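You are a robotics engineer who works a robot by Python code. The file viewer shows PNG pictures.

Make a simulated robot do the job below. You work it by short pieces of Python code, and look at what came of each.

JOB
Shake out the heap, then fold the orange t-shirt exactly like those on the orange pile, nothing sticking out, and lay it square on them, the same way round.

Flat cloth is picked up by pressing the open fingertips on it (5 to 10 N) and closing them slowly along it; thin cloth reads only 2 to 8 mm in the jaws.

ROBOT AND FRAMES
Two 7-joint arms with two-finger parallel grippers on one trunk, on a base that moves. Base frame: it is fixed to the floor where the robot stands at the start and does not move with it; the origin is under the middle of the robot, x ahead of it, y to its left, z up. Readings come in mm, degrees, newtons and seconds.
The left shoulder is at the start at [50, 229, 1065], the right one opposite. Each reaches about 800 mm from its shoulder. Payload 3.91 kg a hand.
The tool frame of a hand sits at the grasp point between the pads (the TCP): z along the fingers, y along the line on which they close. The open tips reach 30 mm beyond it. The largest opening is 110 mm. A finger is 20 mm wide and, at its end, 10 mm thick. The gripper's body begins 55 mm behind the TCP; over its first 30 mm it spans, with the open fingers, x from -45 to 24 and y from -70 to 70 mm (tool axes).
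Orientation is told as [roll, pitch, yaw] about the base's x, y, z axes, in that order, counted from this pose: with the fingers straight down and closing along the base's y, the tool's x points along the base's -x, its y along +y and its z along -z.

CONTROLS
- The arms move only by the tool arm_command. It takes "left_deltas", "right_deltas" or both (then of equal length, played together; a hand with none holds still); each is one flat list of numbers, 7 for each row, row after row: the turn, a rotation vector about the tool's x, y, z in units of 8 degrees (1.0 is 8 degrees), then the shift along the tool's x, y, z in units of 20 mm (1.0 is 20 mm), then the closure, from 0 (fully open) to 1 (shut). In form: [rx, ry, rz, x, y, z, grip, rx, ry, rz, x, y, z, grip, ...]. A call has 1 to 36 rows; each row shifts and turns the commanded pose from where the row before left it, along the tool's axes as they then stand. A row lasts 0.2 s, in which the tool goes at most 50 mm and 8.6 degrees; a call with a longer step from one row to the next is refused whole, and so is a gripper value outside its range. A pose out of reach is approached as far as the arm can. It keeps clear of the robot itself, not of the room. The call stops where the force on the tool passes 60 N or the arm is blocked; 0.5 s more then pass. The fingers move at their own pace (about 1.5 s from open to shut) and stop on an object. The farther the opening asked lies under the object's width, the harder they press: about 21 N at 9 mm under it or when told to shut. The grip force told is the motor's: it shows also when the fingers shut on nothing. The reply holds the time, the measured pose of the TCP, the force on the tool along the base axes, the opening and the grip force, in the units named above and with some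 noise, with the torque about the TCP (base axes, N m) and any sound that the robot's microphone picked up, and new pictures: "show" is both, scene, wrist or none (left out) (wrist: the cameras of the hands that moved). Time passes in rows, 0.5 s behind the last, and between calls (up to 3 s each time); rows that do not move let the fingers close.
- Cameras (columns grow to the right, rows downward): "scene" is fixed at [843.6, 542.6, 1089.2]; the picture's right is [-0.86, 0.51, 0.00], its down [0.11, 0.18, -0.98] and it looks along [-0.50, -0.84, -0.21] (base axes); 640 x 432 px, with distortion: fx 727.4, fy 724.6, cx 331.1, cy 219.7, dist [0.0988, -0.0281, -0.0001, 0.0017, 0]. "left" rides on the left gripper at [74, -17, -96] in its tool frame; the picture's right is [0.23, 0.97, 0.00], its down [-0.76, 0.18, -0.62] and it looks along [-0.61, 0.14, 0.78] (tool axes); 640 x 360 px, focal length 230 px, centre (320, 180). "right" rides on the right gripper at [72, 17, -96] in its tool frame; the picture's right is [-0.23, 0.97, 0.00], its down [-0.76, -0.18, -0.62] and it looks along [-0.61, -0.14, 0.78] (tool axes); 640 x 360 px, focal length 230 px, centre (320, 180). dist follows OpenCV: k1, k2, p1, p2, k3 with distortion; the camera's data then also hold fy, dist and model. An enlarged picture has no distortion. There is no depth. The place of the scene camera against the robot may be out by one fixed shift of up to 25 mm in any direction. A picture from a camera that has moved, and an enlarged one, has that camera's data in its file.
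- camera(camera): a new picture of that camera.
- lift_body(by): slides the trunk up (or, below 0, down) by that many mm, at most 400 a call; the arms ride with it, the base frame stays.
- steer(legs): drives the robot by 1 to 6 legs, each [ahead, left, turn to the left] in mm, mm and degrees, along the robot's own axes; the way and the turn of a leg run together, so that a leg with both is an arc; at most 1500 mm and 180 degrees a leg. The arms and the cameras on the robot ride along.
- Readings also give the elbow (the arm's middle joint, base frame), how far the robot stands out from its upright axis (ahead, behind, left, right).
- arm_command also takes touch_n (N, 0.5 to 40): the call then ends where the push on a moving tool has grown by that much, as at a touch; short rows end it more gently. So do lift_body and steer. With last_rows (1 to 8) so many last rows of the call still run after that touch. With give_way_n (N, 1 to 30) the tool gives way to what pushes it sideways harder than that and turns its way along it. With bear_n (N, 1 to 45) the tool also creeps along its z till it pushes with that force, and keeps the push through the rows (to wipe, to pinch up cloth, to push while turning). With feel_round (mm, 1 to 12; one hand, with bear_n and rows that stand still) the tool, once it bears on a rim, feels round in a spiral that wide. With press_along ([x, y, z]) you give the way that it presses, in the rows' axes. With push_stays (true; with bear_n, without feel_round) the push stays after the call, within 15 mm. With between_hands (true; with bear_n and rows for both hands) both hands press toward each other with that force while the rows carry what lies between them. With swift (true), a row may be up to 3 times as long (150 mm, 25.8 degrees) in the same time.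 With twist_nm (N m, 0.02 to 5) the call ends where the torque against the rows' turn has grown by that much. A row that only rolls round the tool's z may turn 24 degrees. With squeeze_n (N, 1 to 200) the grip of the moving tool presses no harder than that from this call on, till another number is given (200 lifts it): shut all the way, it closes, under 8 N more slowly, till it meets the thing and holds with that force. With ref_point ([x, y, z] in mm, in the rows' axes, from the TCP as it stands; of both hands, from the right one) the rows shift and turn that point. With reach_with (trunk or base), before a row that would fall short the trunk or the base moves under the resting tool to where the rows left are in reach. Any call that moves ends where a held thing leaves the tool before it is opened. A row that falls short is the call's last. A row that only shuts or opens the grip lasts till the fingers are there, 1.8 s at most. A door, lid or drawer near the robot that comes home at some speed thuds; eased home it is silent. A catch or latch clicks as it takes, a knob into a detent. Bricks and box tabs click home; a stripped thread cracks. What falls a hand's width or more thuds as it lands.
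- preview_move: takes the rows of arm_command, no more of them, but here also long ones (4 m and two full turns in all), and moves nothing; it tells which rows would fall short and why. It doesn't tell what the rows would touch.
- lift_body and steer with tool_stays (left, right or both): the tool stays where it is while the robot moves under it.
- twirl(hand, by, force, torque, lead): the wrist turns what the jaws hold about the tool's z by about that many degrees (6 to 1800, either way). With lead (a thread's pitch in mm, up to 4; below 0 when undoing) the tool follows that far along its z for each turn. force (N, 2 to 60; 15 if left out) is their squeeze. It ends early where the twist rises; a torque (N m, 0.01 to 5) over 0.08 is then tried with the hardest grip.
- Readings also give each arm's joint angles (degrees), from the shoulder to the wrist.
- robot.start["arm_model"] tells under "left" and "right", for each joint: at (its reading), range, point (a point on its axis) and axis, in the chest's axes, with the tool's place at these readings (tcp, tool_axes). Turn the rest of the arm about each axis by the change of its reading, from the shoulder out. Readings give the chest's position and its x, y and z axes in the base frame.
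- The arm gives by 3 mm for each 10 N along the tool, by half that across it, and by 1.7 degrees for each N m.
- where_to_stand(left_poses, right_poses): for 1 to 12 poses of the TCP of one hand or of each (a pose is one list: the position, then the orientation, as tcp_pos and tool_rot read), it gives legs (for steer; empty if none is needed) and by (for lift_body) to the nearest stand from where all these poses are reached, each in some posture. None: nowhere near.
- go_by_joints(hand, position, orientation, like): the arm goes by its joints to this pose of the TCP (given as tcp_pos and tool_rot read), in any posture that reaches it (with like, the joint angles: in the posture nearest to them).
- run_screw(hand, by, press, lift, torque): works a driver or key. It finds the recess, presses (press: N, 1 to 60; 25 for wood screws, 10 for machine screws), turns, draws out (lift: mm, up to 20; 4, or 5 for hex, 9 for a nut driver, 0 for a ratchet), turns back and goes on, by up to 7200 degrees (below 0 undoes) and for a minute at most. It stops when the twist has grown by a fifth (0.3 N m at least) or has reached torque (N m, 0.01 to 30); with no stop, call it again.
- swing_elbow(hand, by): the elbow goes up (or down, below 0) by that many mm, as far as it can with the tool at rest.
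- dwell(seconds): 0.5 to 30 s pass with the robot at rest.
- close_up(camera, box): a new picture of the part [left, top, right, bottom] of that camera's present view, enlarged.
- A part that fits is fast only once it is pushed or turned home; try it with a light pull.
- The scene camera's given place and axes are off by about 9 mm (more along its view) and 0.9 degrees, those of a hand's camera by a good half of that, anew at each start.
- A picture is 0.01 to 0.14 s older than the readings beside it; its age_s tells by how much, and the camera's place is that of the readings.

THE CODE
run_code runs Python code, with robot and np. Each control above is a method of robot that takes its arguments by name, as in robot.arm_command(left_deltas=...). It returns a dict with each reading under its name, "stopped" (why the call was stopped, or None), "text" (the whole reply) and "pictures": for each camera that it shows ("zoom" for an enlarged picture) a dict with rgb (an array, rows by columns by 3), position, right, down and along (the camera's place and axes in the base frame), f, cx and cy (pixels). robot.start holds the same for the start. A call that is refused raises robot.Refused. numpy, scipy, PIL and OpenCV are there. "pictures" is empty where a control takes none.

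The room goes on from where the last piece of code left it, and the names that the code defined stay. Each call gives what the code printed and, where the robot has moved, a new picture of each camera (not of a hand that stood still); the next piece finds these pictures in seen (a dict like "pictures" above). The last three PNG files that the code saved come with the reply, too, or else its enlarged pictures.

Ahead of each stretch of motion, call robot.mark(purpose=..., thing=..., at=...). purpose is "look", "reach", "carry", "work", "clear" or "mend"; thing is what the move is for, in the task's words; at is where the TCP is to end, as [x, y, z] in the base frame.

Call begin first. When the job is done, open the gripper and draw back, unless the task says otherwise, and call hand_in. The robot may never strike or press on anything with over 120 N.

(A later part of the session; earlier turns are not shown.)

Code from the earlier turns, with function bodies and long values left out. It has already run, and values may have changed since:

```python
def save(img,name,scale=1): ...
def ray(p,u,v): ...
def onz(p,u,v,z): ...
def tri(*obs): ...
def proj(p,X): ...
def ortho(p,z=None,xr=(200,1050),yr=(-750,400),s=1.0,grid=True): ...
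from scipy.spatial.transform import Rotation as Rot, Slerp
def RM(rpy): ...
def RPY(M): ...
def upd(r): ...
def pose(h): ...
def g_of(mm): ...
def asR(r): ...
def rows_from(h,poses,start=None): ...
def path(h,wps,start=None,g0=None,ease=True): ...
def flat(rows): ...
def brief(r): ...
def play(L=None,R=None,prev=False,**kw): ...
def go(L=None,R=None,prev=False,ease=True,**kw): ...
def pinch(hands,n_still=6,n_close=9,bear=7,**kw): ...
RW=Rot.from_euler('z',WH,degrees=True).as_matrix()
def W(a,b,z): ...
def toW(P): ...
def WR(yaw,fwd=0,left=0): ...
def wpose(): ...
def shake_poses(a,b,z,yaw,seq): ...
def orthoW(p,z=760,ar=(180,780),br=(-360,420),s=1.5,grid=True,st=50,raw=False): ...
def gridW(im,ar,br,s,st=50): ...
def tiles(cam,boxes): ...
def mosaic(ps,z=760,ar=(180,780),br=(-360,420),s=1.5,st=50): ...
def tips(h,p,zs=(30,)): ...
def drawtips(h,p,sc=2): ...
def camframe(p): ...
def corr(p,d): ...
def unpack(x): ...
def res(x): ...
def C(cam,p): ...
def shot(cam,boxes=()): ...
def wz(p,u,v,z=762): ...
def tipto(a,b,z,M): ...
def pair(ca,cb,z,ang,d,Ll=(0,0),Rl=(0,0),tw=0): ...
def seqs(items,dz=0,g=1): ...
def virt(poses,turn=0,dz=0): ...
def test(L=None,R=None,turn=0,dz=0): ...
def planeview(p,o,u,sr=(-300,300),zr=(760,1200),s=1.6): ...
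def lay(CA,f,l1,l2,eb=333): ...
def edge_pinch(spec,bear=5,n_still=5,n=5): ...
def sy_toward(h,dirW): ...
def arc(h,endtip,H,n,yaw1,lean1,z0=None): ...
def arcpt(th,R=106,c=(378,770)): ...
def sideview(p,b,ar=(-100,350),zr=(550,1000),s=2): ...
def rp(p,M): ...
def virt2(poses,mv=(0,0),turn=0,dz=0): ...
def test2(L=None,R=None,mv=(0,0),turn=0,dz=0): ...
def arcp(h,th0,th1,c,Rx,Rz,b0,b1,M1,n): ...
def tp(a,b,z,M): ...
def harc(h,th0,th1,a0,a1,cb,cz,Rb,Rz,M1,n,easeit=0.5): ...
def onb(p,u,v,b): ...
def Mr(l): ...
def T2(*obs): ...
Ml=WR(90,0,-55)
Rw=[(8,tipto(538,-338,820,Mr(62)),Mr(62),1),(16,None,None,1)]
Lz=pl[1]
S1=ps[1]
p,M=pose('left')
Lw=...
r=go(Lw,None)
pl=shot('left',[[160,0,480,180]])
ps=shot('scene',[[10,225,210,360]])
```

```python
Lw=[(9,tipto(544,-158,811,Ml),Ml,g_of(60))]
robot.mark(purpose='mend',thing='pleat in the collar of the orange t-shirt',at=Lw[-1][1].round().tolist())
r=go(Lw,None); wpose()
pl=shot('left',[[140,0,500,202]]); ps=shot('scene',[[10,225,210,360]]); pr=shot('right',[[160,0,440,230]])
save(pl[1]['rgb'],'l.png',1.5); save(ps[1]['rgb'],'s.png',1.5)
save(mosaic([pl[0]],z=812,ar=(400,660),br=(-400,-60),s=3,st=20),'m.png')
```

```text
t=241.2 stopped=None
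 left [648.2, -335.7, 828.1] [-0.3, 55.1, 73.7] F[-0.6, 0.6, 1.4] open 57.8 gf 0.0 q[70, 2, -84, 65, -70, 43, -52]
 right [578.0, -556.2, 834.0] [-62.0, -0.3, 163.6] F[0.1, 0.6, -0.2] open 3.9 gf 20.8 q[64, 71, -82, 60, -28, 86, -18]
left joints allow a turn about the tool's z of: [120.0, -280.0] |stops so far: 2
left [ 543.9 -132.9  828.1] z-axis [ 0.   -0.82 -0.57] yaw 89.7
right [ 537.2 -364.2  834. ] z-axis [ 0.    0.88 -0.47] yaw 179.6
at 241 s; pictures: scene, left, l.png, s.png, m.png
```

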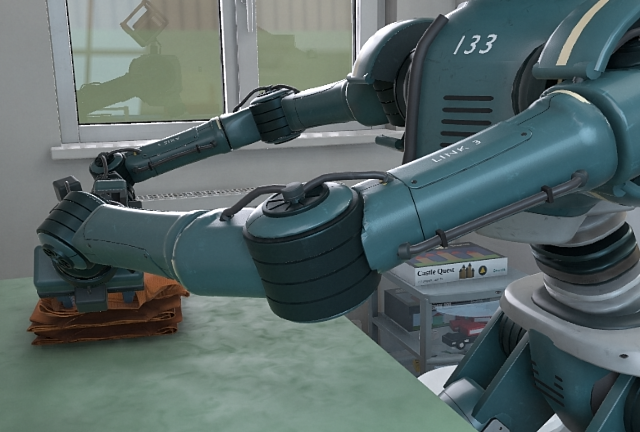

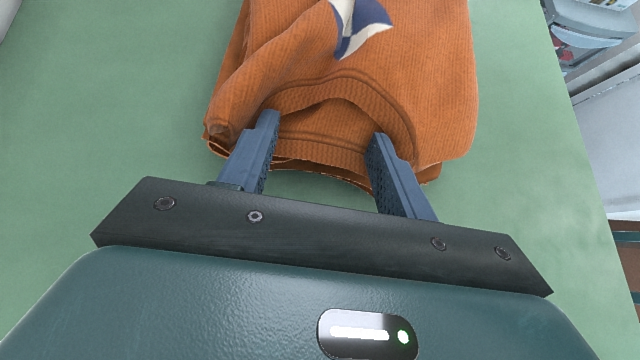

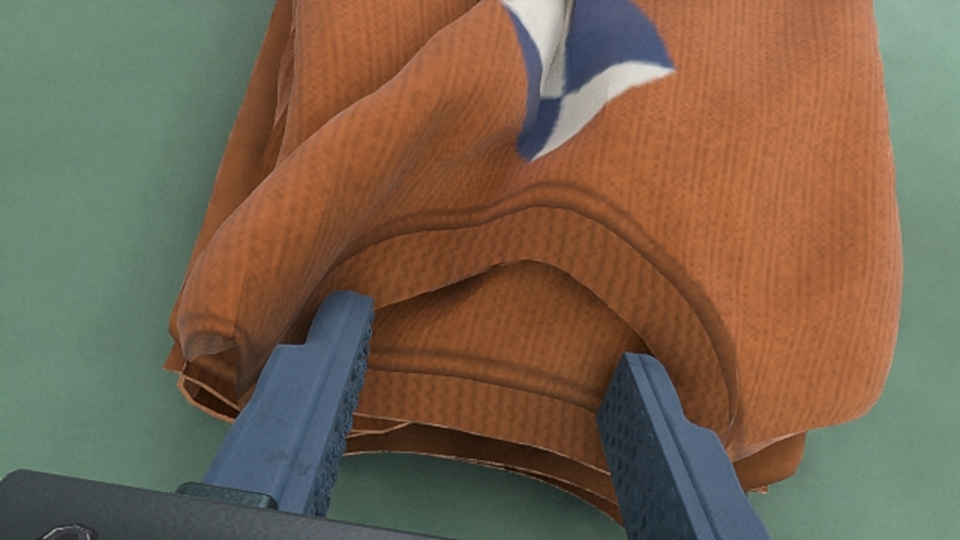

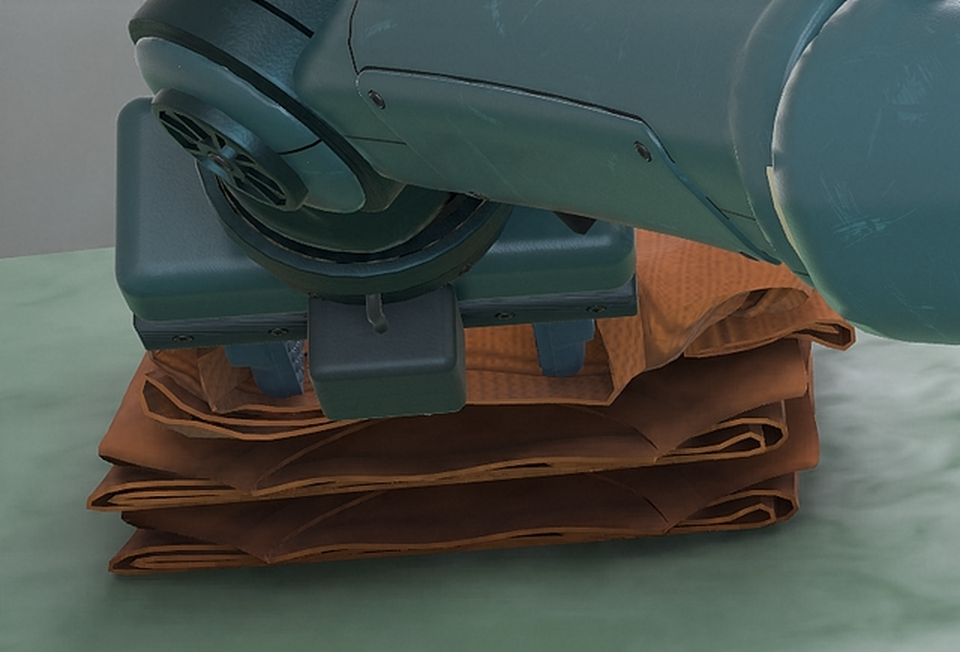

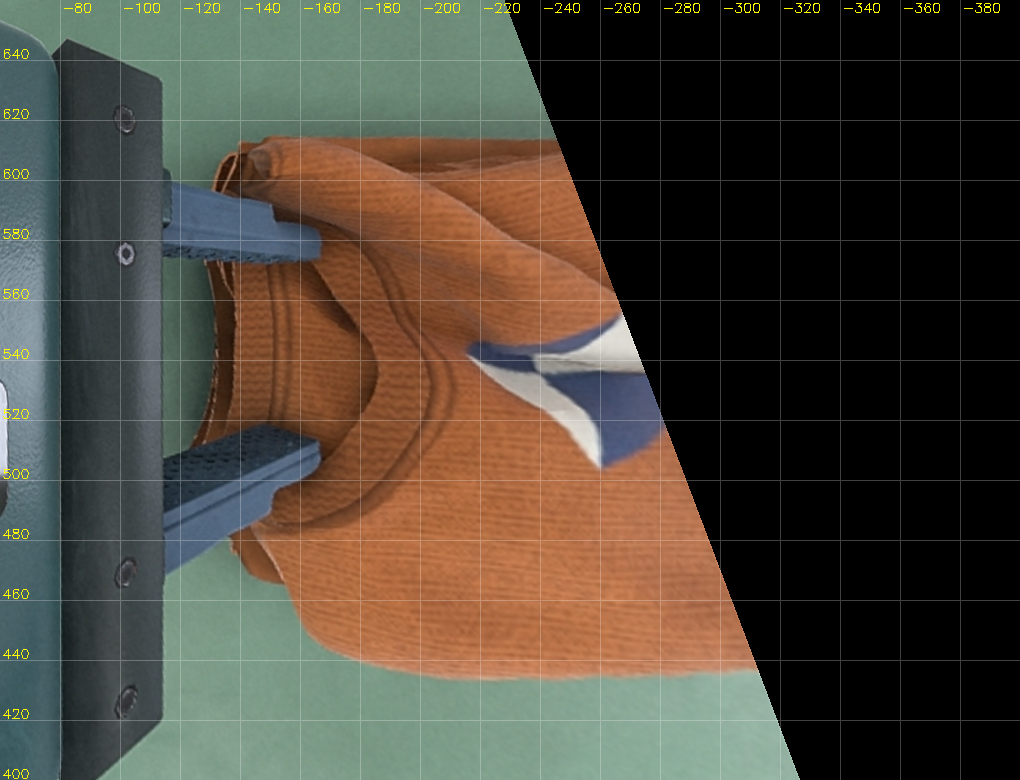

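```python
p,M=pose('left')
M2=Rot.from_euler('z',-6,degrees=True).as_matrix()@M
tip0=toW(p+30*M[:,2])
Lw=[(6,p,M,None),(12,tipto(tip0[0]+12,tip0[1]-1,tip0[2],M2),M2,None)]
robot.mark(purpose='mend',thing='orange t-shirt, collar end square over the pile',at=Lw[-1][1].round().tolist())
dn=(M.T@np.array([0,0,-1.])).round(3).tolist(); print(dn)
try:
    r=go(Lw,None,bear_n=2.5,press_along=dn); wpose()
except robot.Refused as e: print('refused',e)
pl=shot('left',[[140,0,500,202]]); ps=shot('scene',[[10,225,210,360]]); pr=shot('right',[[160,0,440,230]])
save(pl[1]['rgb'],'l.png',1.5); save(ps[1]['rgb'],'s.png',1.5)
save(mosaic([pl[0]],z=805,ar=(400,660),br=(-400,-60),s=3,st=20),'m.png')
```

```text
[-0.82, 0.003, 0.572]
t=244.1 stopped=None
 left [662.8, -340.9, 826.7] [0.2, 55.1, 68.0] F[-0.9, 1.0, 2.3] open 60.2 gf 0.1 q[70, -4, -80, 52, -64, 54, -65]
 right [578.0, -556.2, 833.9] [-62.0, -0.3, 163.6] F[0.1, 0.5, -0.3] open 3.9 gf 21.0 q[64, 71, -82, 60, -28, 86, -18]
left joints allow a turn about the tool's z of: [110.0, -280.0] |stops so far: 2
left [ 559.4 -133.9  826.7] z-axis [-0.09 -0.82 -0.57] yaw 84.0
right [ 537.2 -364.2  833.9] z-axis [ 0.    0.88 -0.47] yaw 179.6
at 244 s; pictures: scene, left, l.png, s.png, m.png
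```

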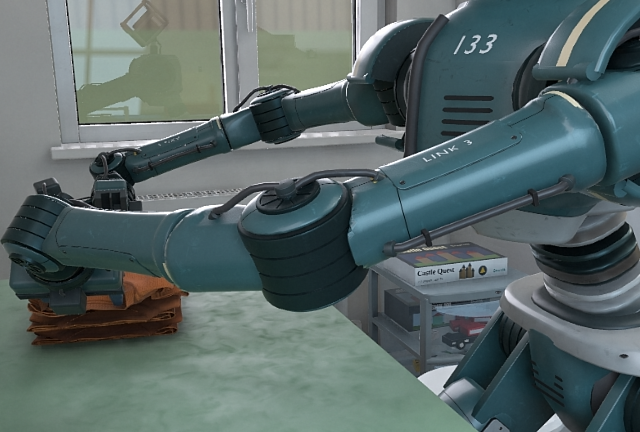

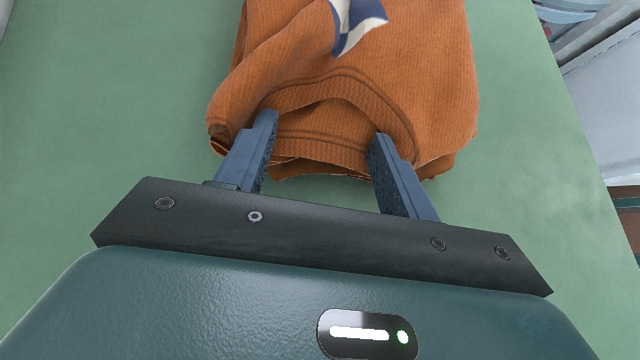

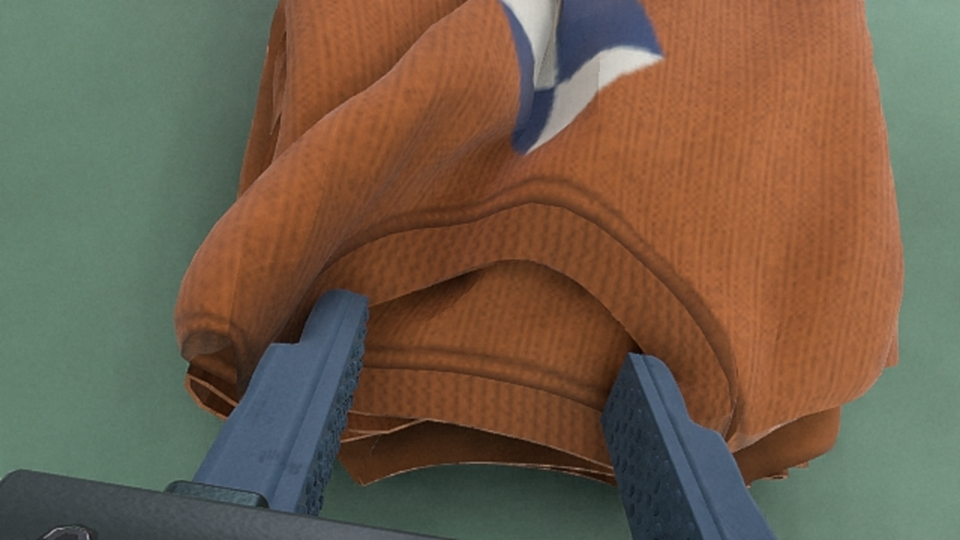

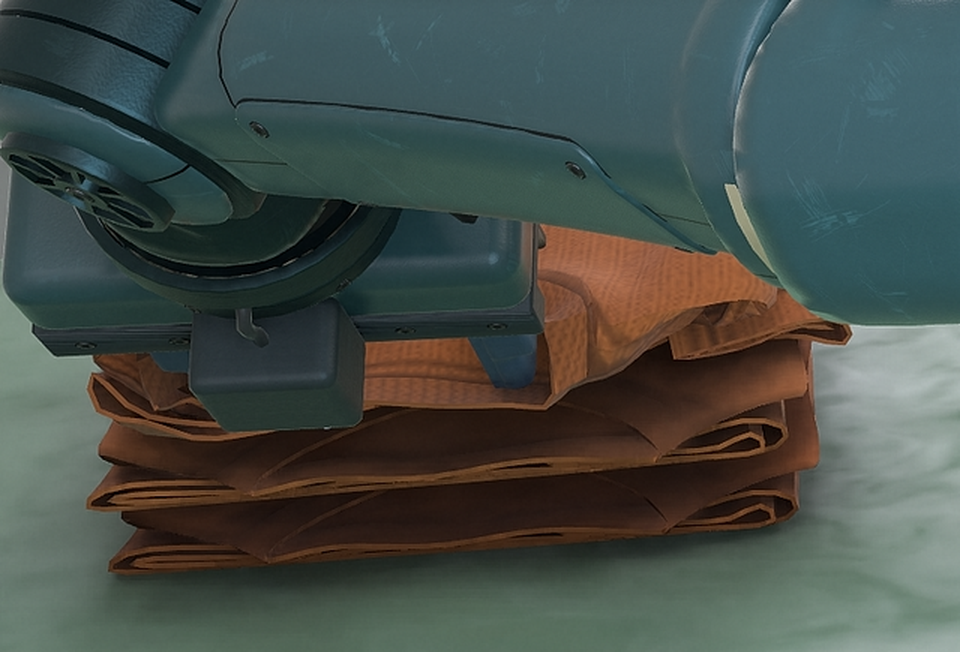

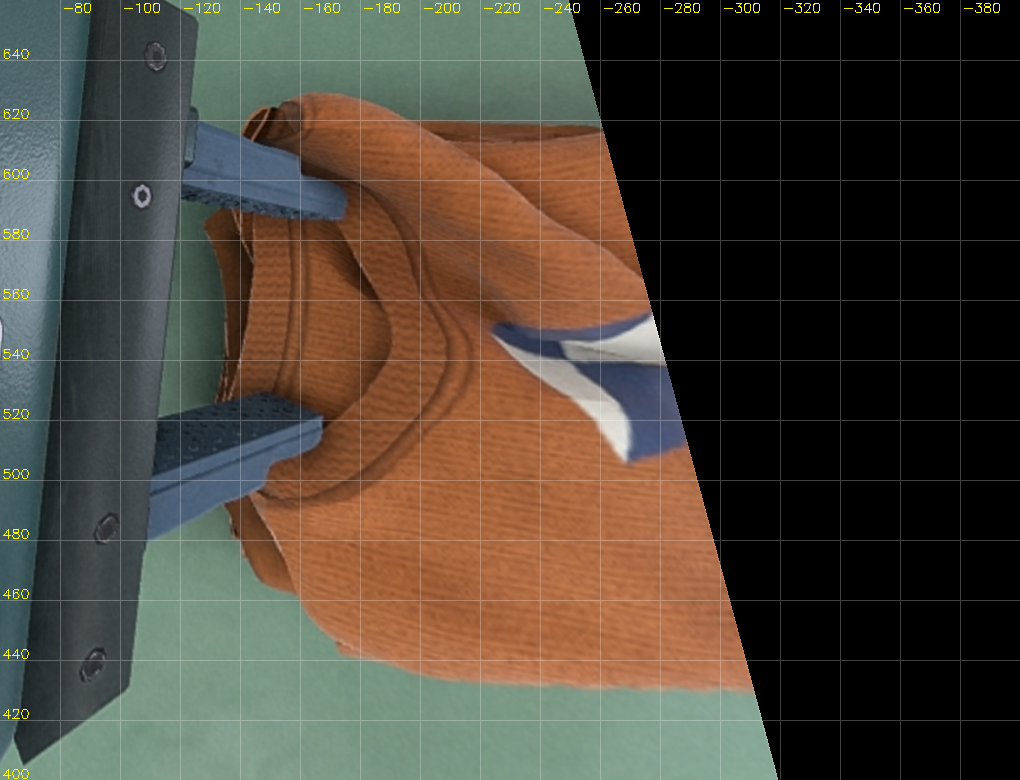

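```python
M3=WR(88,0,-55)
p,M=pose('left'); tip0=toW(p+30*M[:,2]); print(tip0)
Lw=[(2,tipto(tip0[0]-1,tip0[1],tip0[2]+4,M),M,None),(10,tipto(534,-157,813.5,M3),M3,g_of(66))]
robot.mark(purpose='mend',thing='collar of the orange t-shirt, centred on the pile',at=Lw[-1][1].round().tolist())
r=go(Lw,None); wpose()
pl=shot('left',[[140,0,500,202]]); ps=shot('scene',[[10,225,210,360]]); pr=shot('right',[[160,0,440,230]])
save(pl[1]['rgb'],'l.png',1.5); save(ps[1]['rgb'],'s.png',1.5)
save(mosaic([pl[0]],z=805,ar=(400,660),br=(-400,-60),s=3,st=20),'m.png')
```

```text
[ 556.70165862 -158.36042068  809.53572837]
t=246.4 stopped=None
 left [638.3, -332.8, 829.9] [-2.9, 54.7, 70.7] F[0.2, 0.6, 0.7] open 66.3 gf 0.0 q[71, 3, -85, 69, -72, 42, -50]
 right [578.0, -556.2, 833.9] [-62.0, -0.3, 163.6] F[0.0, 0.5, -0.2] open 3.9 gf 21.3 q[64, 71, -82, 60, -28, 86, -18]
left joints allow a turn about the tool's z of: [120.0, -290.0] |stops so far: 2
left [ 533.6 -132.9  829.9] z-axis [ 0.   -0.82 -0.58] yaw 86.7
right [ 537.2 -364.2  833.9] z-axis [ 0.    0.88 -0.47] yaw 179.6
at 246 s; pictures: scene, left, l.png, s.png, m.png
```

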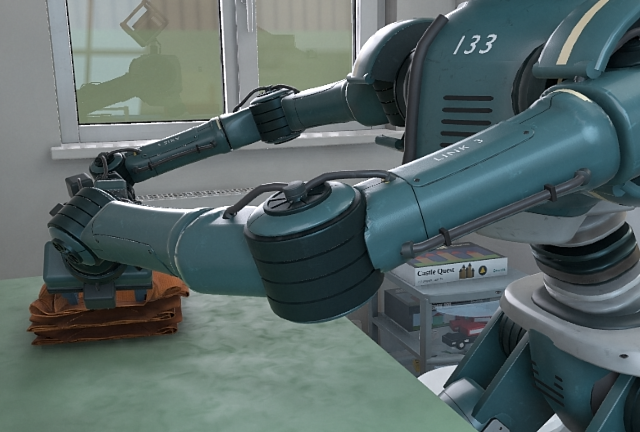

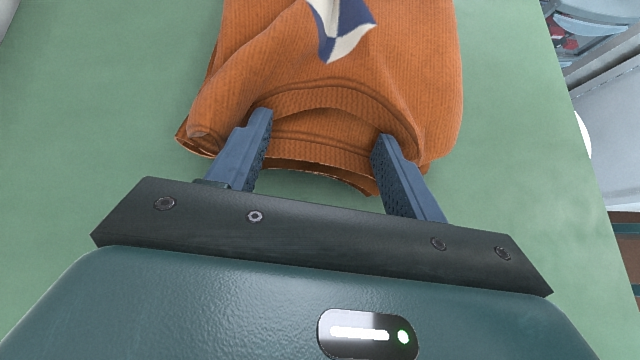

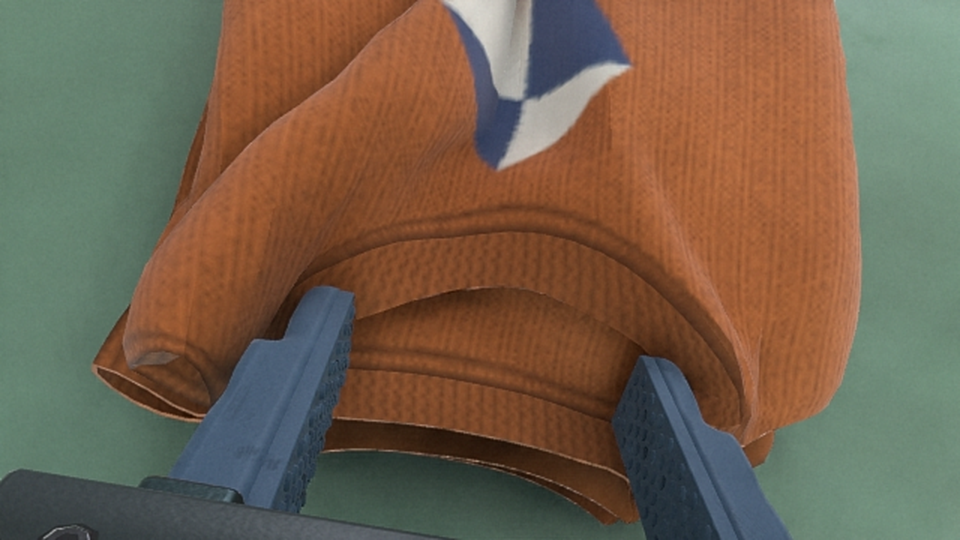

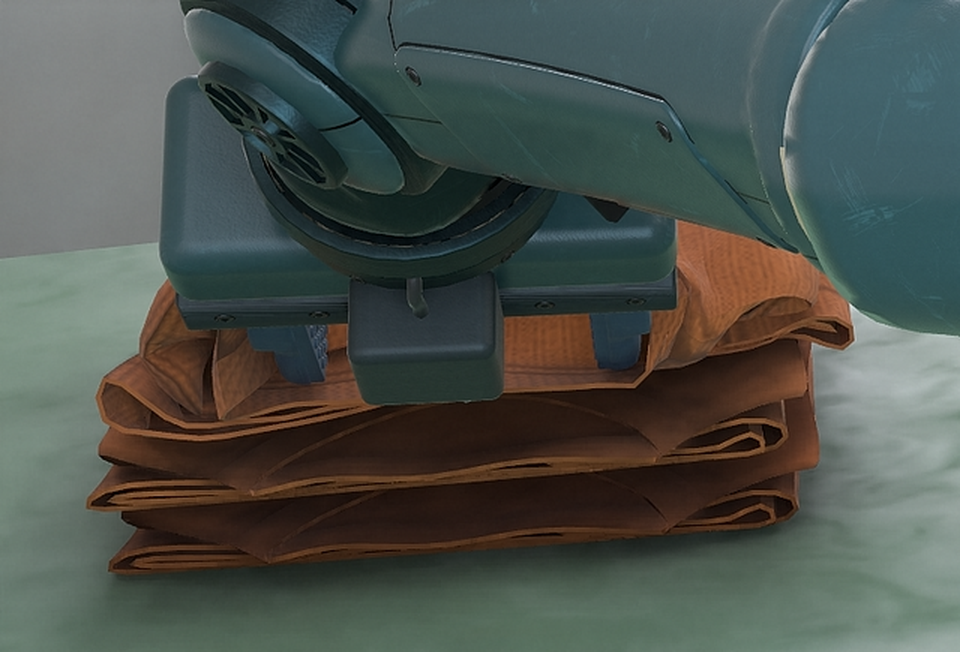

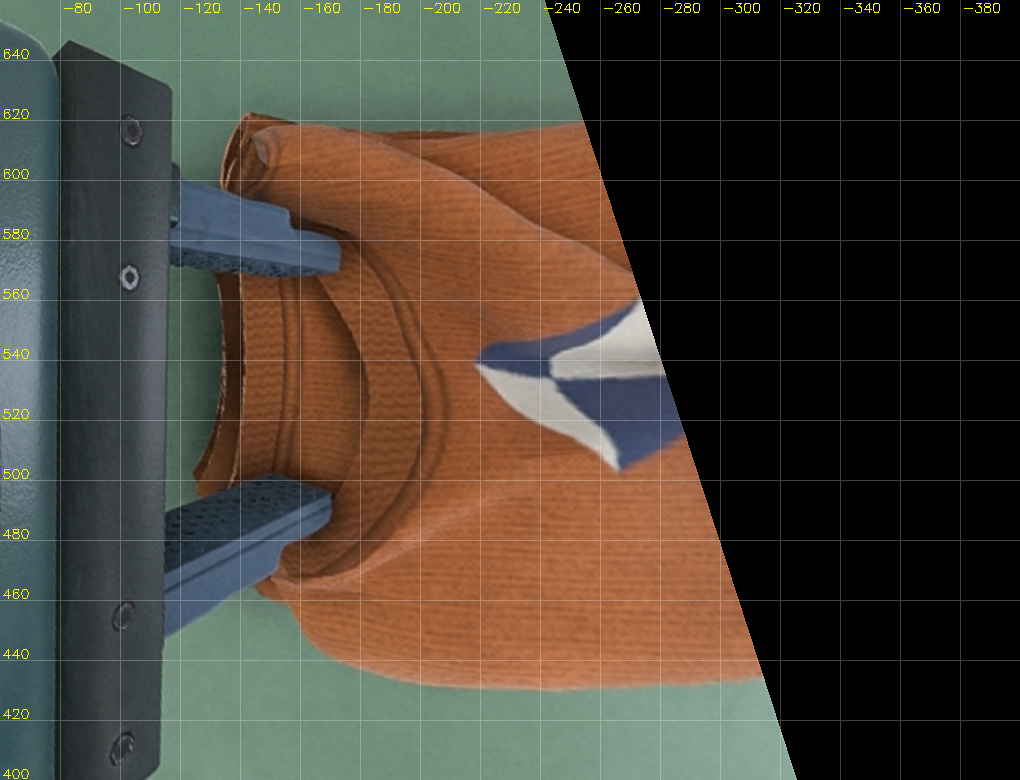

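```python
M4=WR(88,0,-55)
Lw=[(3,tipto(534,-149,824,M3),M3,g_of(54)),(11,tipto(528,-110,945,M4),M4,g_of(54))]
r=go(Lw,None,prev=True)
if 'every row is in reach' in r['text']:
    robot.mark(purpose='clear',thing='collar of the orange t-shirt',at=Lw[-1][1].round().tolist())
    r=go(Lw,None); wpose()
    pl=shot('left',[[180,0,460,158]]); ps=shot('scene',[[10,225,210,360]]); pr=shot('right',[[160,0,440,230]])
    save(pl[1]['rgb'],'l.png',1.5); save(ps[1]['rgb'],'s.png',1.5)
    save(mosaic([pl[0],pl[1]],z=815,ar=(400,660),br=(-400,-60),s=3,st=20),'m.png')
```

```text
left_deltas 11 max step 22.3 0.1
every row is in reach
t=248.9 stopped=None
 left [646.0, -285.0, 962.1] [-2.6, 55.2, 70.6] F[0.3, 0.4, 0.7] open 53.2 gf 0.1 q[83, 13, -79, 82, -68, 50, -39]
 right [578.0, -556.2, 833.9] [-62.0, -0.3, 163.6] F[0.0, 0.5, -0.2] open 3.9 gf 20.7 q[64, 71, -82, 60, -28, 86, -18]
left joints allow a turn about the tool's z of: [130.0, -280.0] |stops so far: 2
left [527.8 -84.8 962.1] z-axis [-0.   -0.82 -0.57] yaw 86.6
right [ 537.2 -364.2  833.9] z-axis [ 0.    0.88 -0.47] yaw 179.6
at 249 s; pictures: scene, left, l.png, s.png, m.png
```

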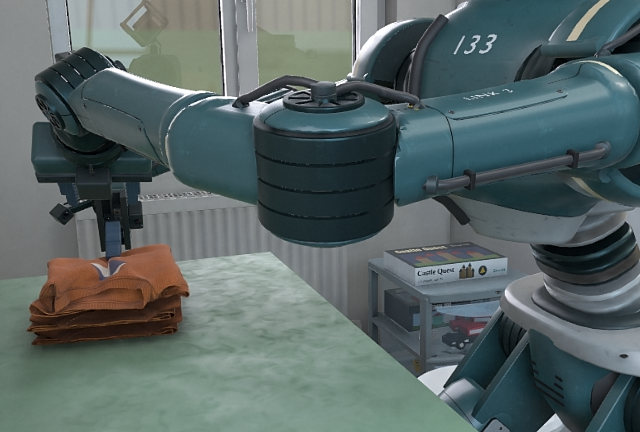

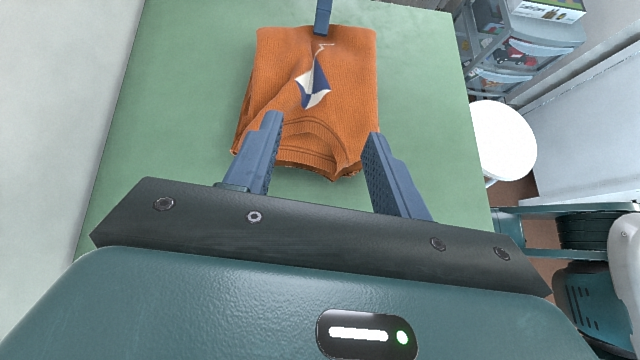

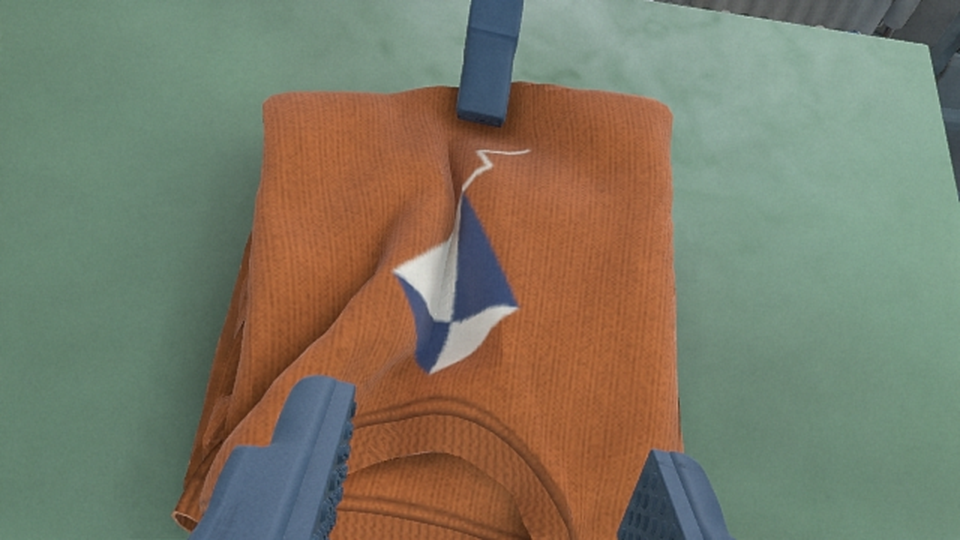

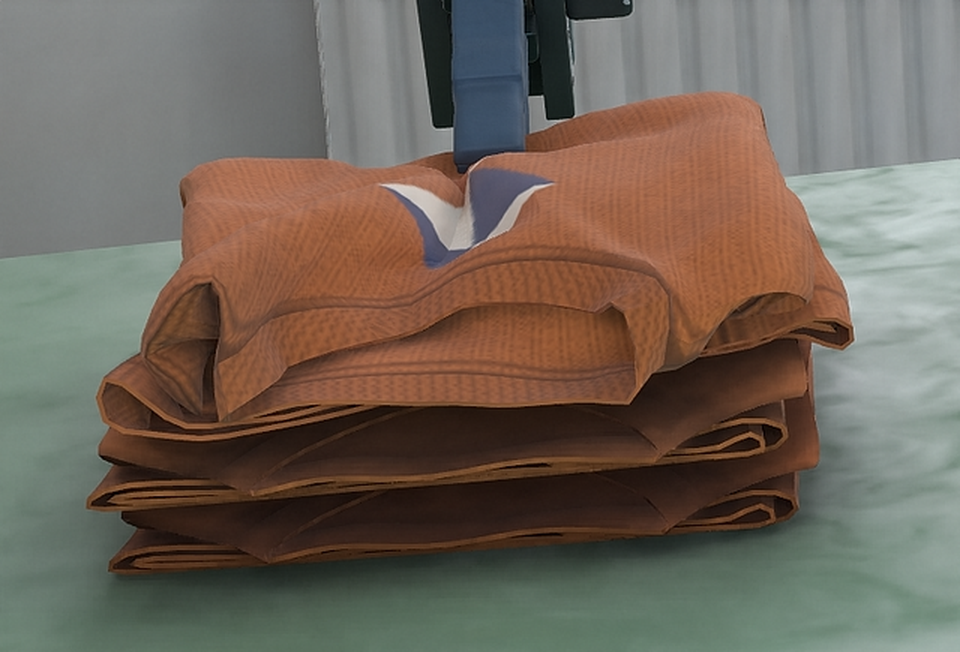

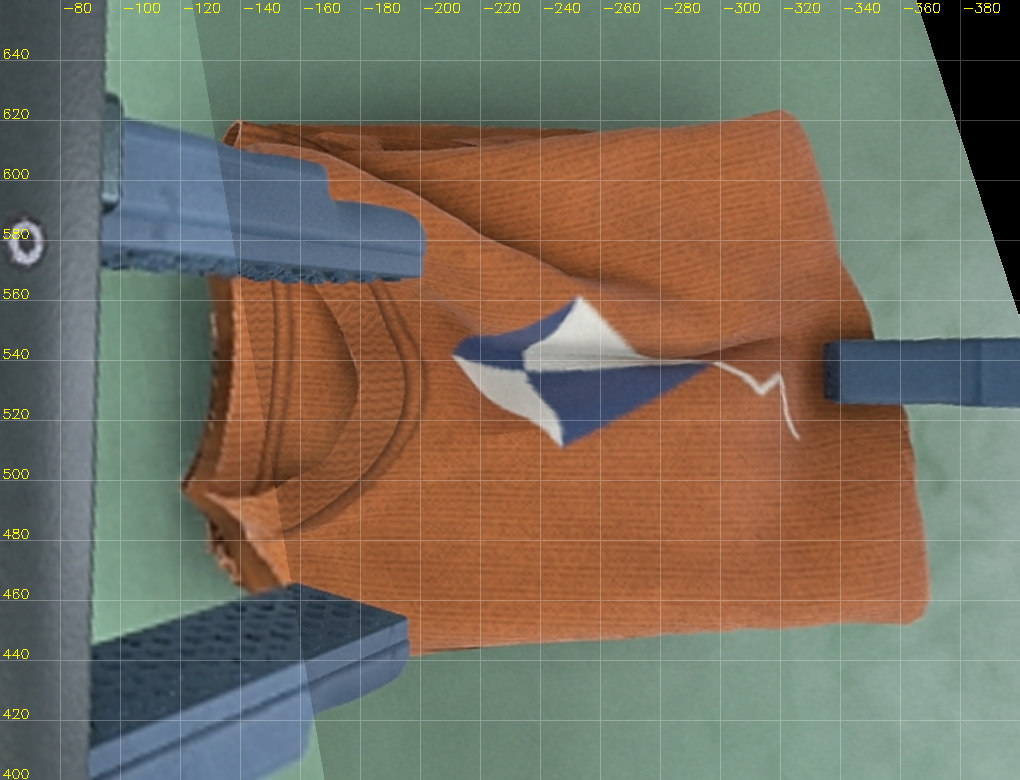

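```python
Lz=pl[1];S1=ps[1]
for k,o in {'kite far':((Lz,393,272),(S1,379,184)),'kite near':((Lz,518,307),(S1,556,183)),'kite top':((Lz,430,373),(S1,432,268)),'kite cross':((Lz,447,322),(S1,462,250)),
 'far fold':((Lz,268,102),(S1,188,178)),'near fold':((Lz,668,110),(S1,760,108)),'near fold top':((Lz,645,100),(S1,725,92)),'far fold top':((Lz,290,98),(S1,225,158)),'hem far':((Lz,173,514),(S1,103,383)),'neck':((Lz,440,452),(S1,480,305)),'tip':((Lz,459,118),(S1,455,165))}.items():
    print(k,*T2(*o))
for k,(u,v) in {'ridge top':(200,280),'far sh':(142,355),'near sh':(810,300),'near hem':(852,335),'near collar':(635,400),'far collar':(220,420)}.items():
    print(k,[onb(S1,u/1.5,v/1.5,b).tolist() for b in(-170,-150,-130)])
save(pr[1]['rgb'],'r.png',1.5)
save(pr[0]['rgb'],'r0.png',1.5)
```

```text
kite far [ 558.7 -236.6  834.1] [0.9, 0.9]
kite near [ 511.7 -234.6  831.2] [1.3, 1.3]
kite top [ 542.5 -209.7  816.5] [1.2, 1.2]
kite cross [ 537.3 -235.4  813.7] [0.4, 0.4]
far fold [ 618.6 -316.1  819.4] [1.4, 1.4]
near fold [ 451.7 -364.7  816.4] [2.7, 2.7]
near fold top [ 463.6 -358.8  823.5] [3.8, 3.8]
far fold top [ 608.3 -313.7  825.5] [2.1, 2.1]
hem far [ 619.9 -140.1  812.9] [0.3, 0.3]
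neck [ 532.  -180.   813.6] [1.5, 1.5]
tip [ 543.7 -338.1  812. ] [1.1, 1.1]
ridge top [[598.5, -170.0, 829.1], [596.1, -150.0, 834.8], [593.7, -130.0, 840.4]]
far sh [[614.1, -170.0, 810.2], [611.3, -150.0, 816.3], [608.5, -130.0, 822.3]]
near sh [[444.8, -170.0, 811.2], [445.7, -150.0, 817.2], [446.6, -130.0, 823.3]]
near hem [[434.1, -170.0, 800.4], [435.2, -150.0, 806.7], [436.3, -130.0, 813.0]]
near collar [[491.9, -170.0, 787.1], [491.8, -150.0, 793.7], [491.6, -130.0, 800.2]]
far collar [[596.6, -170.0, 791.0], [594.2, -150.0, 797.5], [591.8, -130.0, 804.0]]
at 249 s; pictures: r.png, r0.png
```

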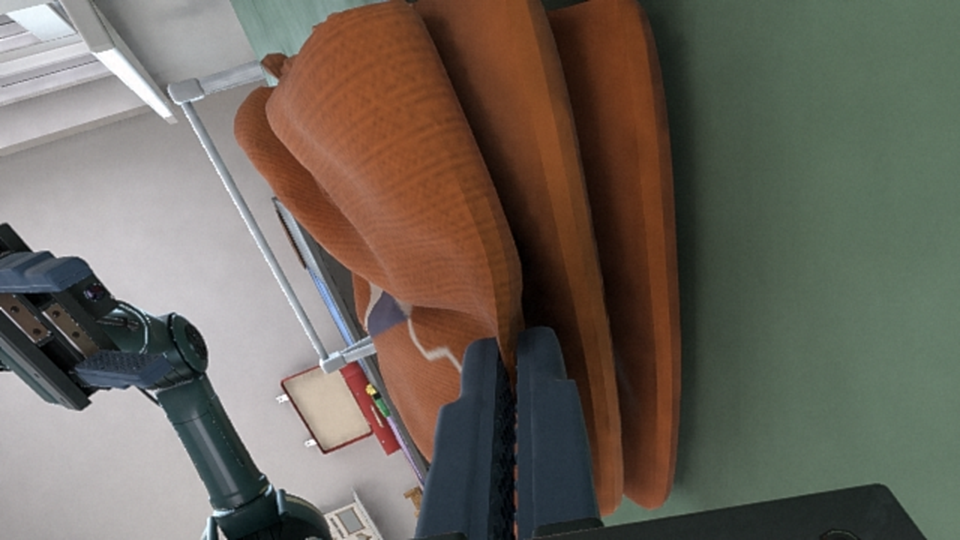

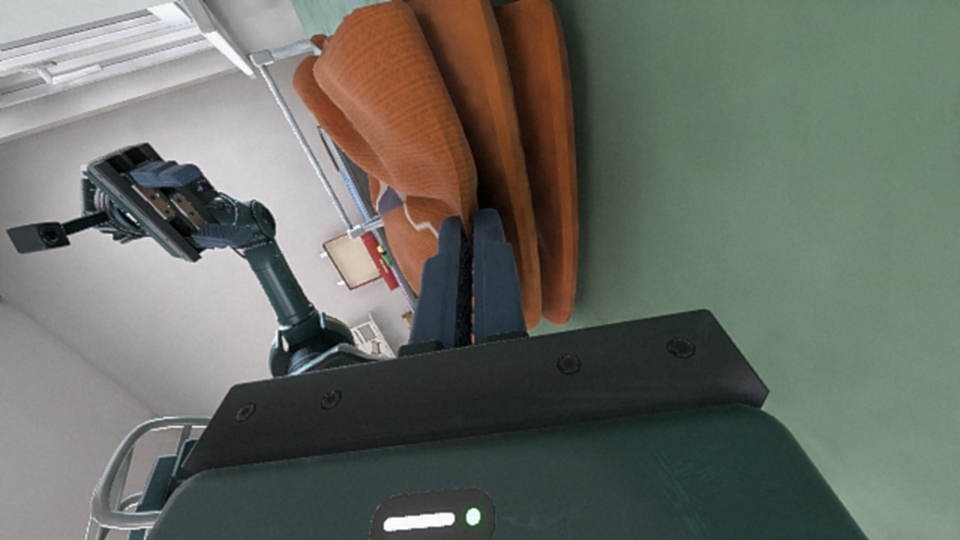

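```python
def RZ(d): return Rot.from_euler('z',d,degrees=True).as_matrix()
p,M=pose('right')
for lean in(58,62,66):
    for d in(16,8,0):
        Mx=RZ(d)@Mr(lean)
        Rw=[(4,p-40*M[:,2],M,.8),(10,tipto(600,-350,836,Mx),Mx,.7),(13,tipto(597,-315,826,Mx),Mx,.7),(17,tipto(600,-348,818,Mr(lean)),Mr(lean),.7),(21,tipto(600,-385,840,Mr(lean)),Mr(lean),.7)]
        print(lean,d,test(None,path('right',Rw))[:200])
for lean in(60,66):
    Mx=WR(0,0,-lean)
    Lw=[(14,tipto(452,-140,830,Mx),Mx,.7),(18,tipto(452,-192,810,Mx),Mx,.7),(22,tipto(464,-165,806,Mx),Mx,.7)]
    print(lean,test(path('left',Lw),None)[:200])
ps=shot('scene',[[130,275,200,325]]); save(ps[1]['rgb'],'s.png',1.5)
```

```text
58 16 right hand would fall short: row 9, 10 (row 9: joint 6 at its end (1 is at the shoulder); short by 15.0 mm and 3.0 degrees; the last po
58 8 right hand would fall short: row 10 (row 10: joint 6 at its end (1 is at the shoulder); short by 4.0 mm and 1.0 degrees; the last pose 
58 0 every row is in reach
62 16 right hand would fall short: row 8, 9, 10 (row 8: joint 6 at its end (1 is at the shoulder); short by 8.0 mm and 1.0 degrees; the last 
62 8 right hand would fall short: row 9, 10 (row 9: joint 6 at its end (1 is at the shoulder); short by 5.0 mm and 0.0 degrees; the last pos
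62 0 right hand would fall short: row 19, 20 (row 19: joint 4 at its end (1 is at the shoulder); short by 8.0 mm and 0.0 degrees; the last p
66 16 right hand would fall short: row 8, 9, 10 (row 8: joint 6 at its end (1 is at the shoulder); short by 12.0 mm and 2.0 degrees; no clear
66 8 right hand would fall short: row 9, 10 (row 9: joint 6 at its end (1 is at the shoulder); short by 11.0 mm and 1.0 degrees; no clear po
66 0 right hand would fall short: row 18, 19, 20 (row 18: the arm is stretched; short by 10.0 mm and 0.0 degrees; no clear posture reaches t
60 every row is in reach
66 every row is in reach
at 249 s; pictures: scene, s.png
```

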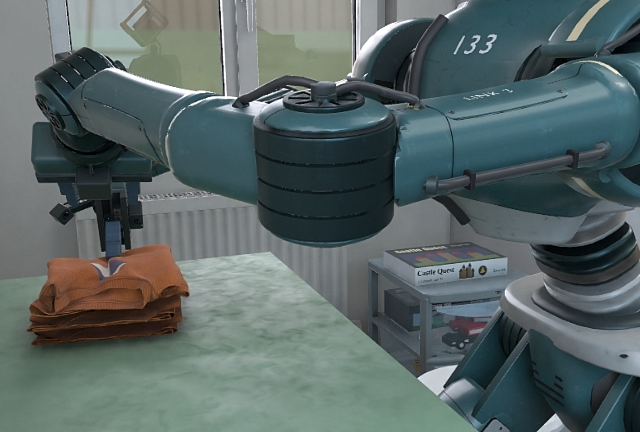

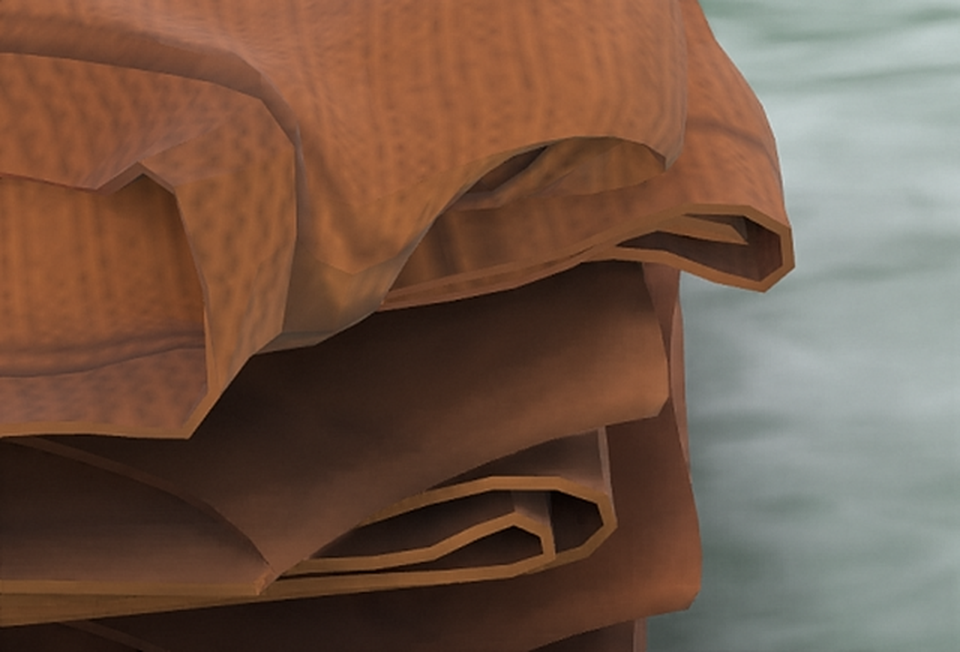

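```python
p,M=pose('right')
Mx=RZ(-3)@Mr(58); Mn=WR(0,0,-64)
up=np.array([0,0,1.])
Rw=[(3,p+3*up,M,g_of(19)),(4,p+3*up,M,g_of(19)),(9,p-38*M[:,2]+1*up,M,g_of(20)),(16,tipto(597,-340,840,Mx),Mx,g_of(35))]
Lw=[(16,tipto(456,-150,835,Mn),Mn,g_of(36))]
r=go(Lw,Rw,prev=True)
if 'every row is in reach' in r['text']:
    robot.mark(purpose='mend',thing='far fold corner and near shoulder of the orange t-shirt',at=Rw[-1][1].round().tolist())
    r=go(Lw,Rw); wpose()
    pl=shot('left',[[180,0,460,210]]); ps=shot('scene',[[10,225,210,360]]); pr=shot('right',[[160,0,440,230]])
    save(pl[1]['rgb'],'l.png',1.5); save(ps[1]['rgb'],'s.png',1.5); save(pr[1]['rgb'],'r.png',1.5)
```

```text
left_deltas 16 max step 13.1 5.5
right_deltas 16 max step 14.3 0.7
every row is in reach
t=252.6 stopped=None
 left [566.7, -302.0, 847.5] [-63.8, -0.1, -16.0] F[0.3, 0.9, 1.1] open 37.1 gf 0.0 q[62, 14, -81, 92, -85, 35, -126]
 right [634.2, -574.2, 856.2] [-58.1, -0.8, 161.0] F[-0.1, -0.1, -0.1] open 35.0 gf 0.1 q[72, 60, -80, 45, -35, 91, -12]
left joints allow a turn about the tool's z of: [40.0, -360.0] |right joints allow a turn about the tool's z of: [190.0, -160.0] |stops so far: 2
left [ 456.3 -123.   847.5] z-axis [ 0.   -0.9  -0.44] yaw 0.0
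right [ 596.2 -366.   856.2] z-axis [ 0.04  0.85 -0.53] yaw 177.0
at 253 s; pictures: scene, right, left, l.png, s.png, r.png
```

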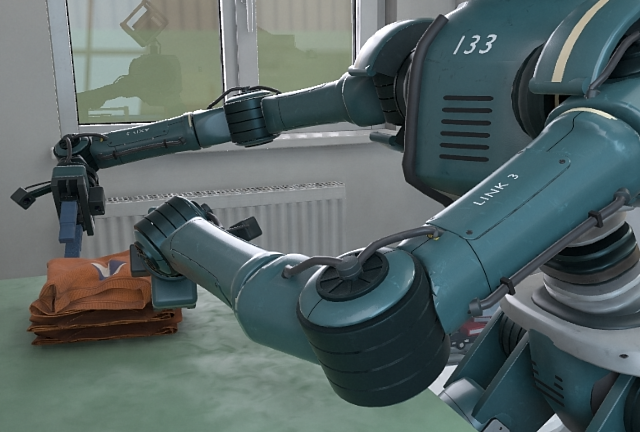

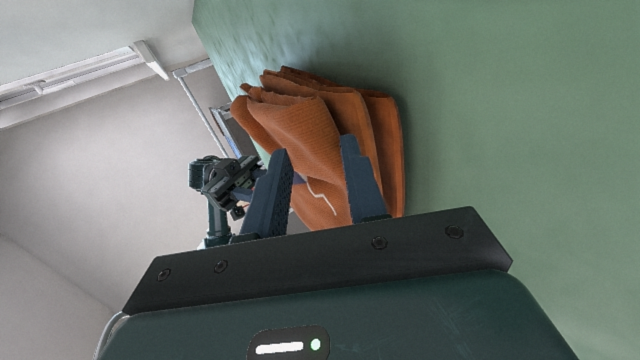

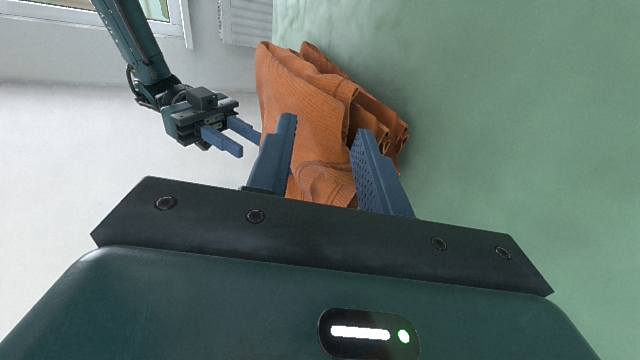

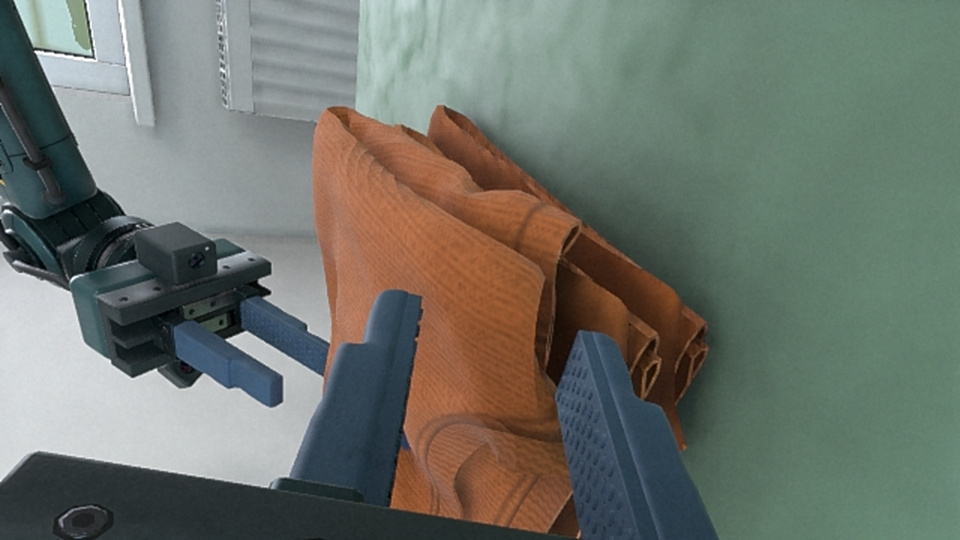

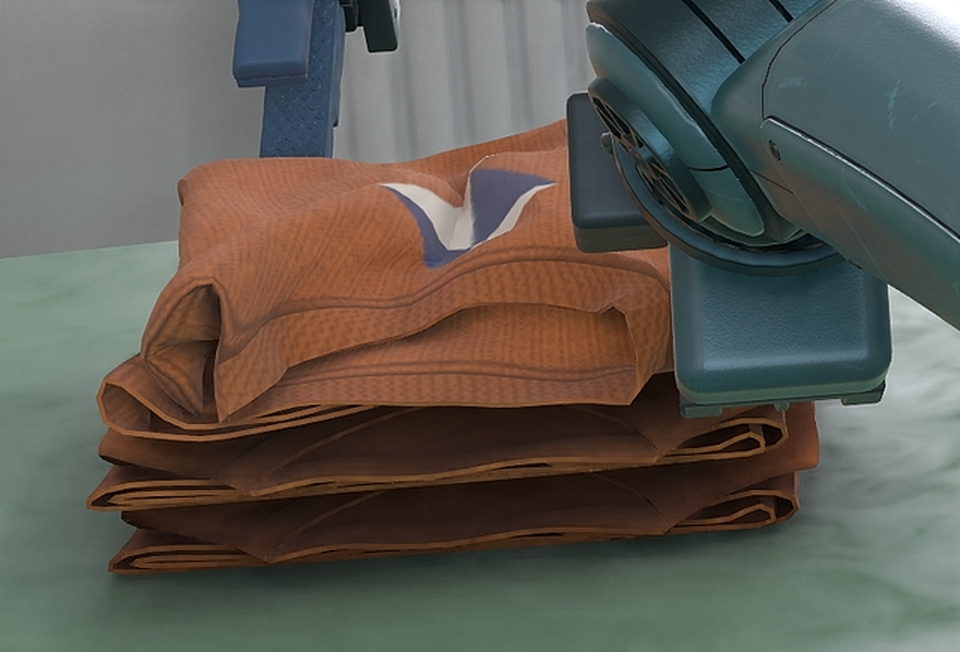

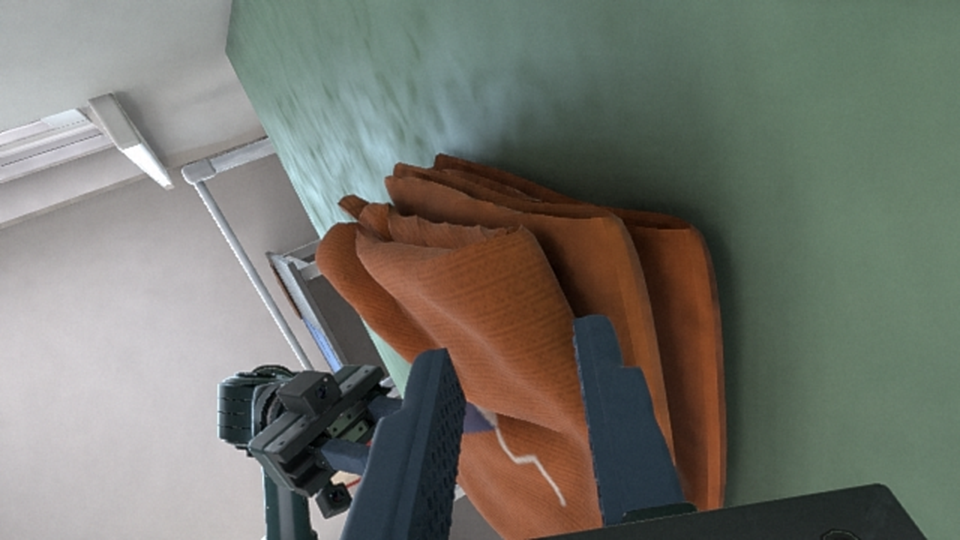

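```python
def ona(p,u,v,a):
    o,d=ray(p,u/1.5,v/1.5); ow=toW(o); dw=RW.T@d
    return (ow+dw*(a-ow[0])/dw[0]).round(1)
Lz=pl[1];S1=ps[1];Rz=pr[1]
print('far fold',*T2((Rz,522,228),(S1,180,188)))
print('far hem',*T2((Rz,345,200),(S1,103,383)))
print('pile far sh',*T2((Rz,388,180),(S1,98,452)))
print('r upper tip',*T2((Rz,446,350),(S1,237,86)))
print('string end', *T2((Rz,563,503),(S1,495,156)))
for k,(u,v,a) in {'far fold':(522,228,619),'edge600':(572,312,598),'pile corner':(612,215,616),'pile top':(590,218,617),'lower tip in':(574,320,606),'lower tip out':(606,316,606)}.items(): print(k,ona(Rz,u,v,a))
for k,(u,v,a) in {'hem corner':(580,224,435),'hem in':(560,260,447),'sh':(543,270,444),'sh2':(552,380,470),'pile sh':(622,298,448),'pile hem':(655,335,452),'near fold':(333,108,452),'pile fold':(440,106,448),'lower tip in':(582,333,446),'lower tip out':(610,335,446)}.items(): print(k,ona(Lz,u,v,a))
for h,P_ in(('left',Lz),('right',Rz)):
    p,M=pose(h)
    for sy in (-28,-18,18,28):
        X=p+M@np.array([10,sy,30.]); print(h,sy,toW(X).round(1),(proj(P_,X)*1.5).round())
```

```text
far fold [ 621.1 -316.4  815.8] [1.3, 1.3]
far hem [ 617.3 -117.1  819.9] [1.1, 1.1]
pile far sh [ 621.9 -135.4  796.5] [0.4, 0.4]
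r upper tip [ 598.7 -311.4  849. ] [2.8, 2.8]
string end [ 525.2 -320.3  826. ] [8.4, 8.4]
far fold [ 619.  -305.6  810.1]
edge600 [ 598.  -332.6  815.1]
pile corner [ 616.  -322.5  786.9]
pile top [ 617.  -319.1  792.9]
lower tip in [ 606.  -351.9  826.3]
lower tip out [ 606.  -358.1  820.5]
hem corner [ 435.  -180.3  795.3]
hem in [ 447.  -183.6  795.7]
sh [ 444.  -168.8  811.7]
sh2 [ 470.  -154.7  808.3]
pile sh [ 448.  -160.9  788.2]
pile hem [ 452.  -147.   785.1]
near fold [ 452.  -377.2  812. ]
pile fold [ 448.  -407.9  740.8]
lower tip in [ 446.  -138.6  818.2]
lower tip out [ 446.  -137.3  810.7]
left -28 [ 446.3 -162.3  859.4] [380. 286.]
left -18 [ 446.3 -157.9  850.4] [424. 295.]
left 18 [ 446.3 -142.   818.1] [574. 327.]
left 28 [ 446.3 -137.6  809.1] [614. 336.]
right -28 [ 608.4 -326.4  864. ] [410. 350.]
right -18 [ 608.  -331.6  855.5] [445. 342.]
right 18 [ 606.6 -350.6  824.9] [575. 315.]
right 28 [ 606.2 -355.9  816.4] [613. 307.]
at 253 s; pictures: none, as the robot has not moved
```

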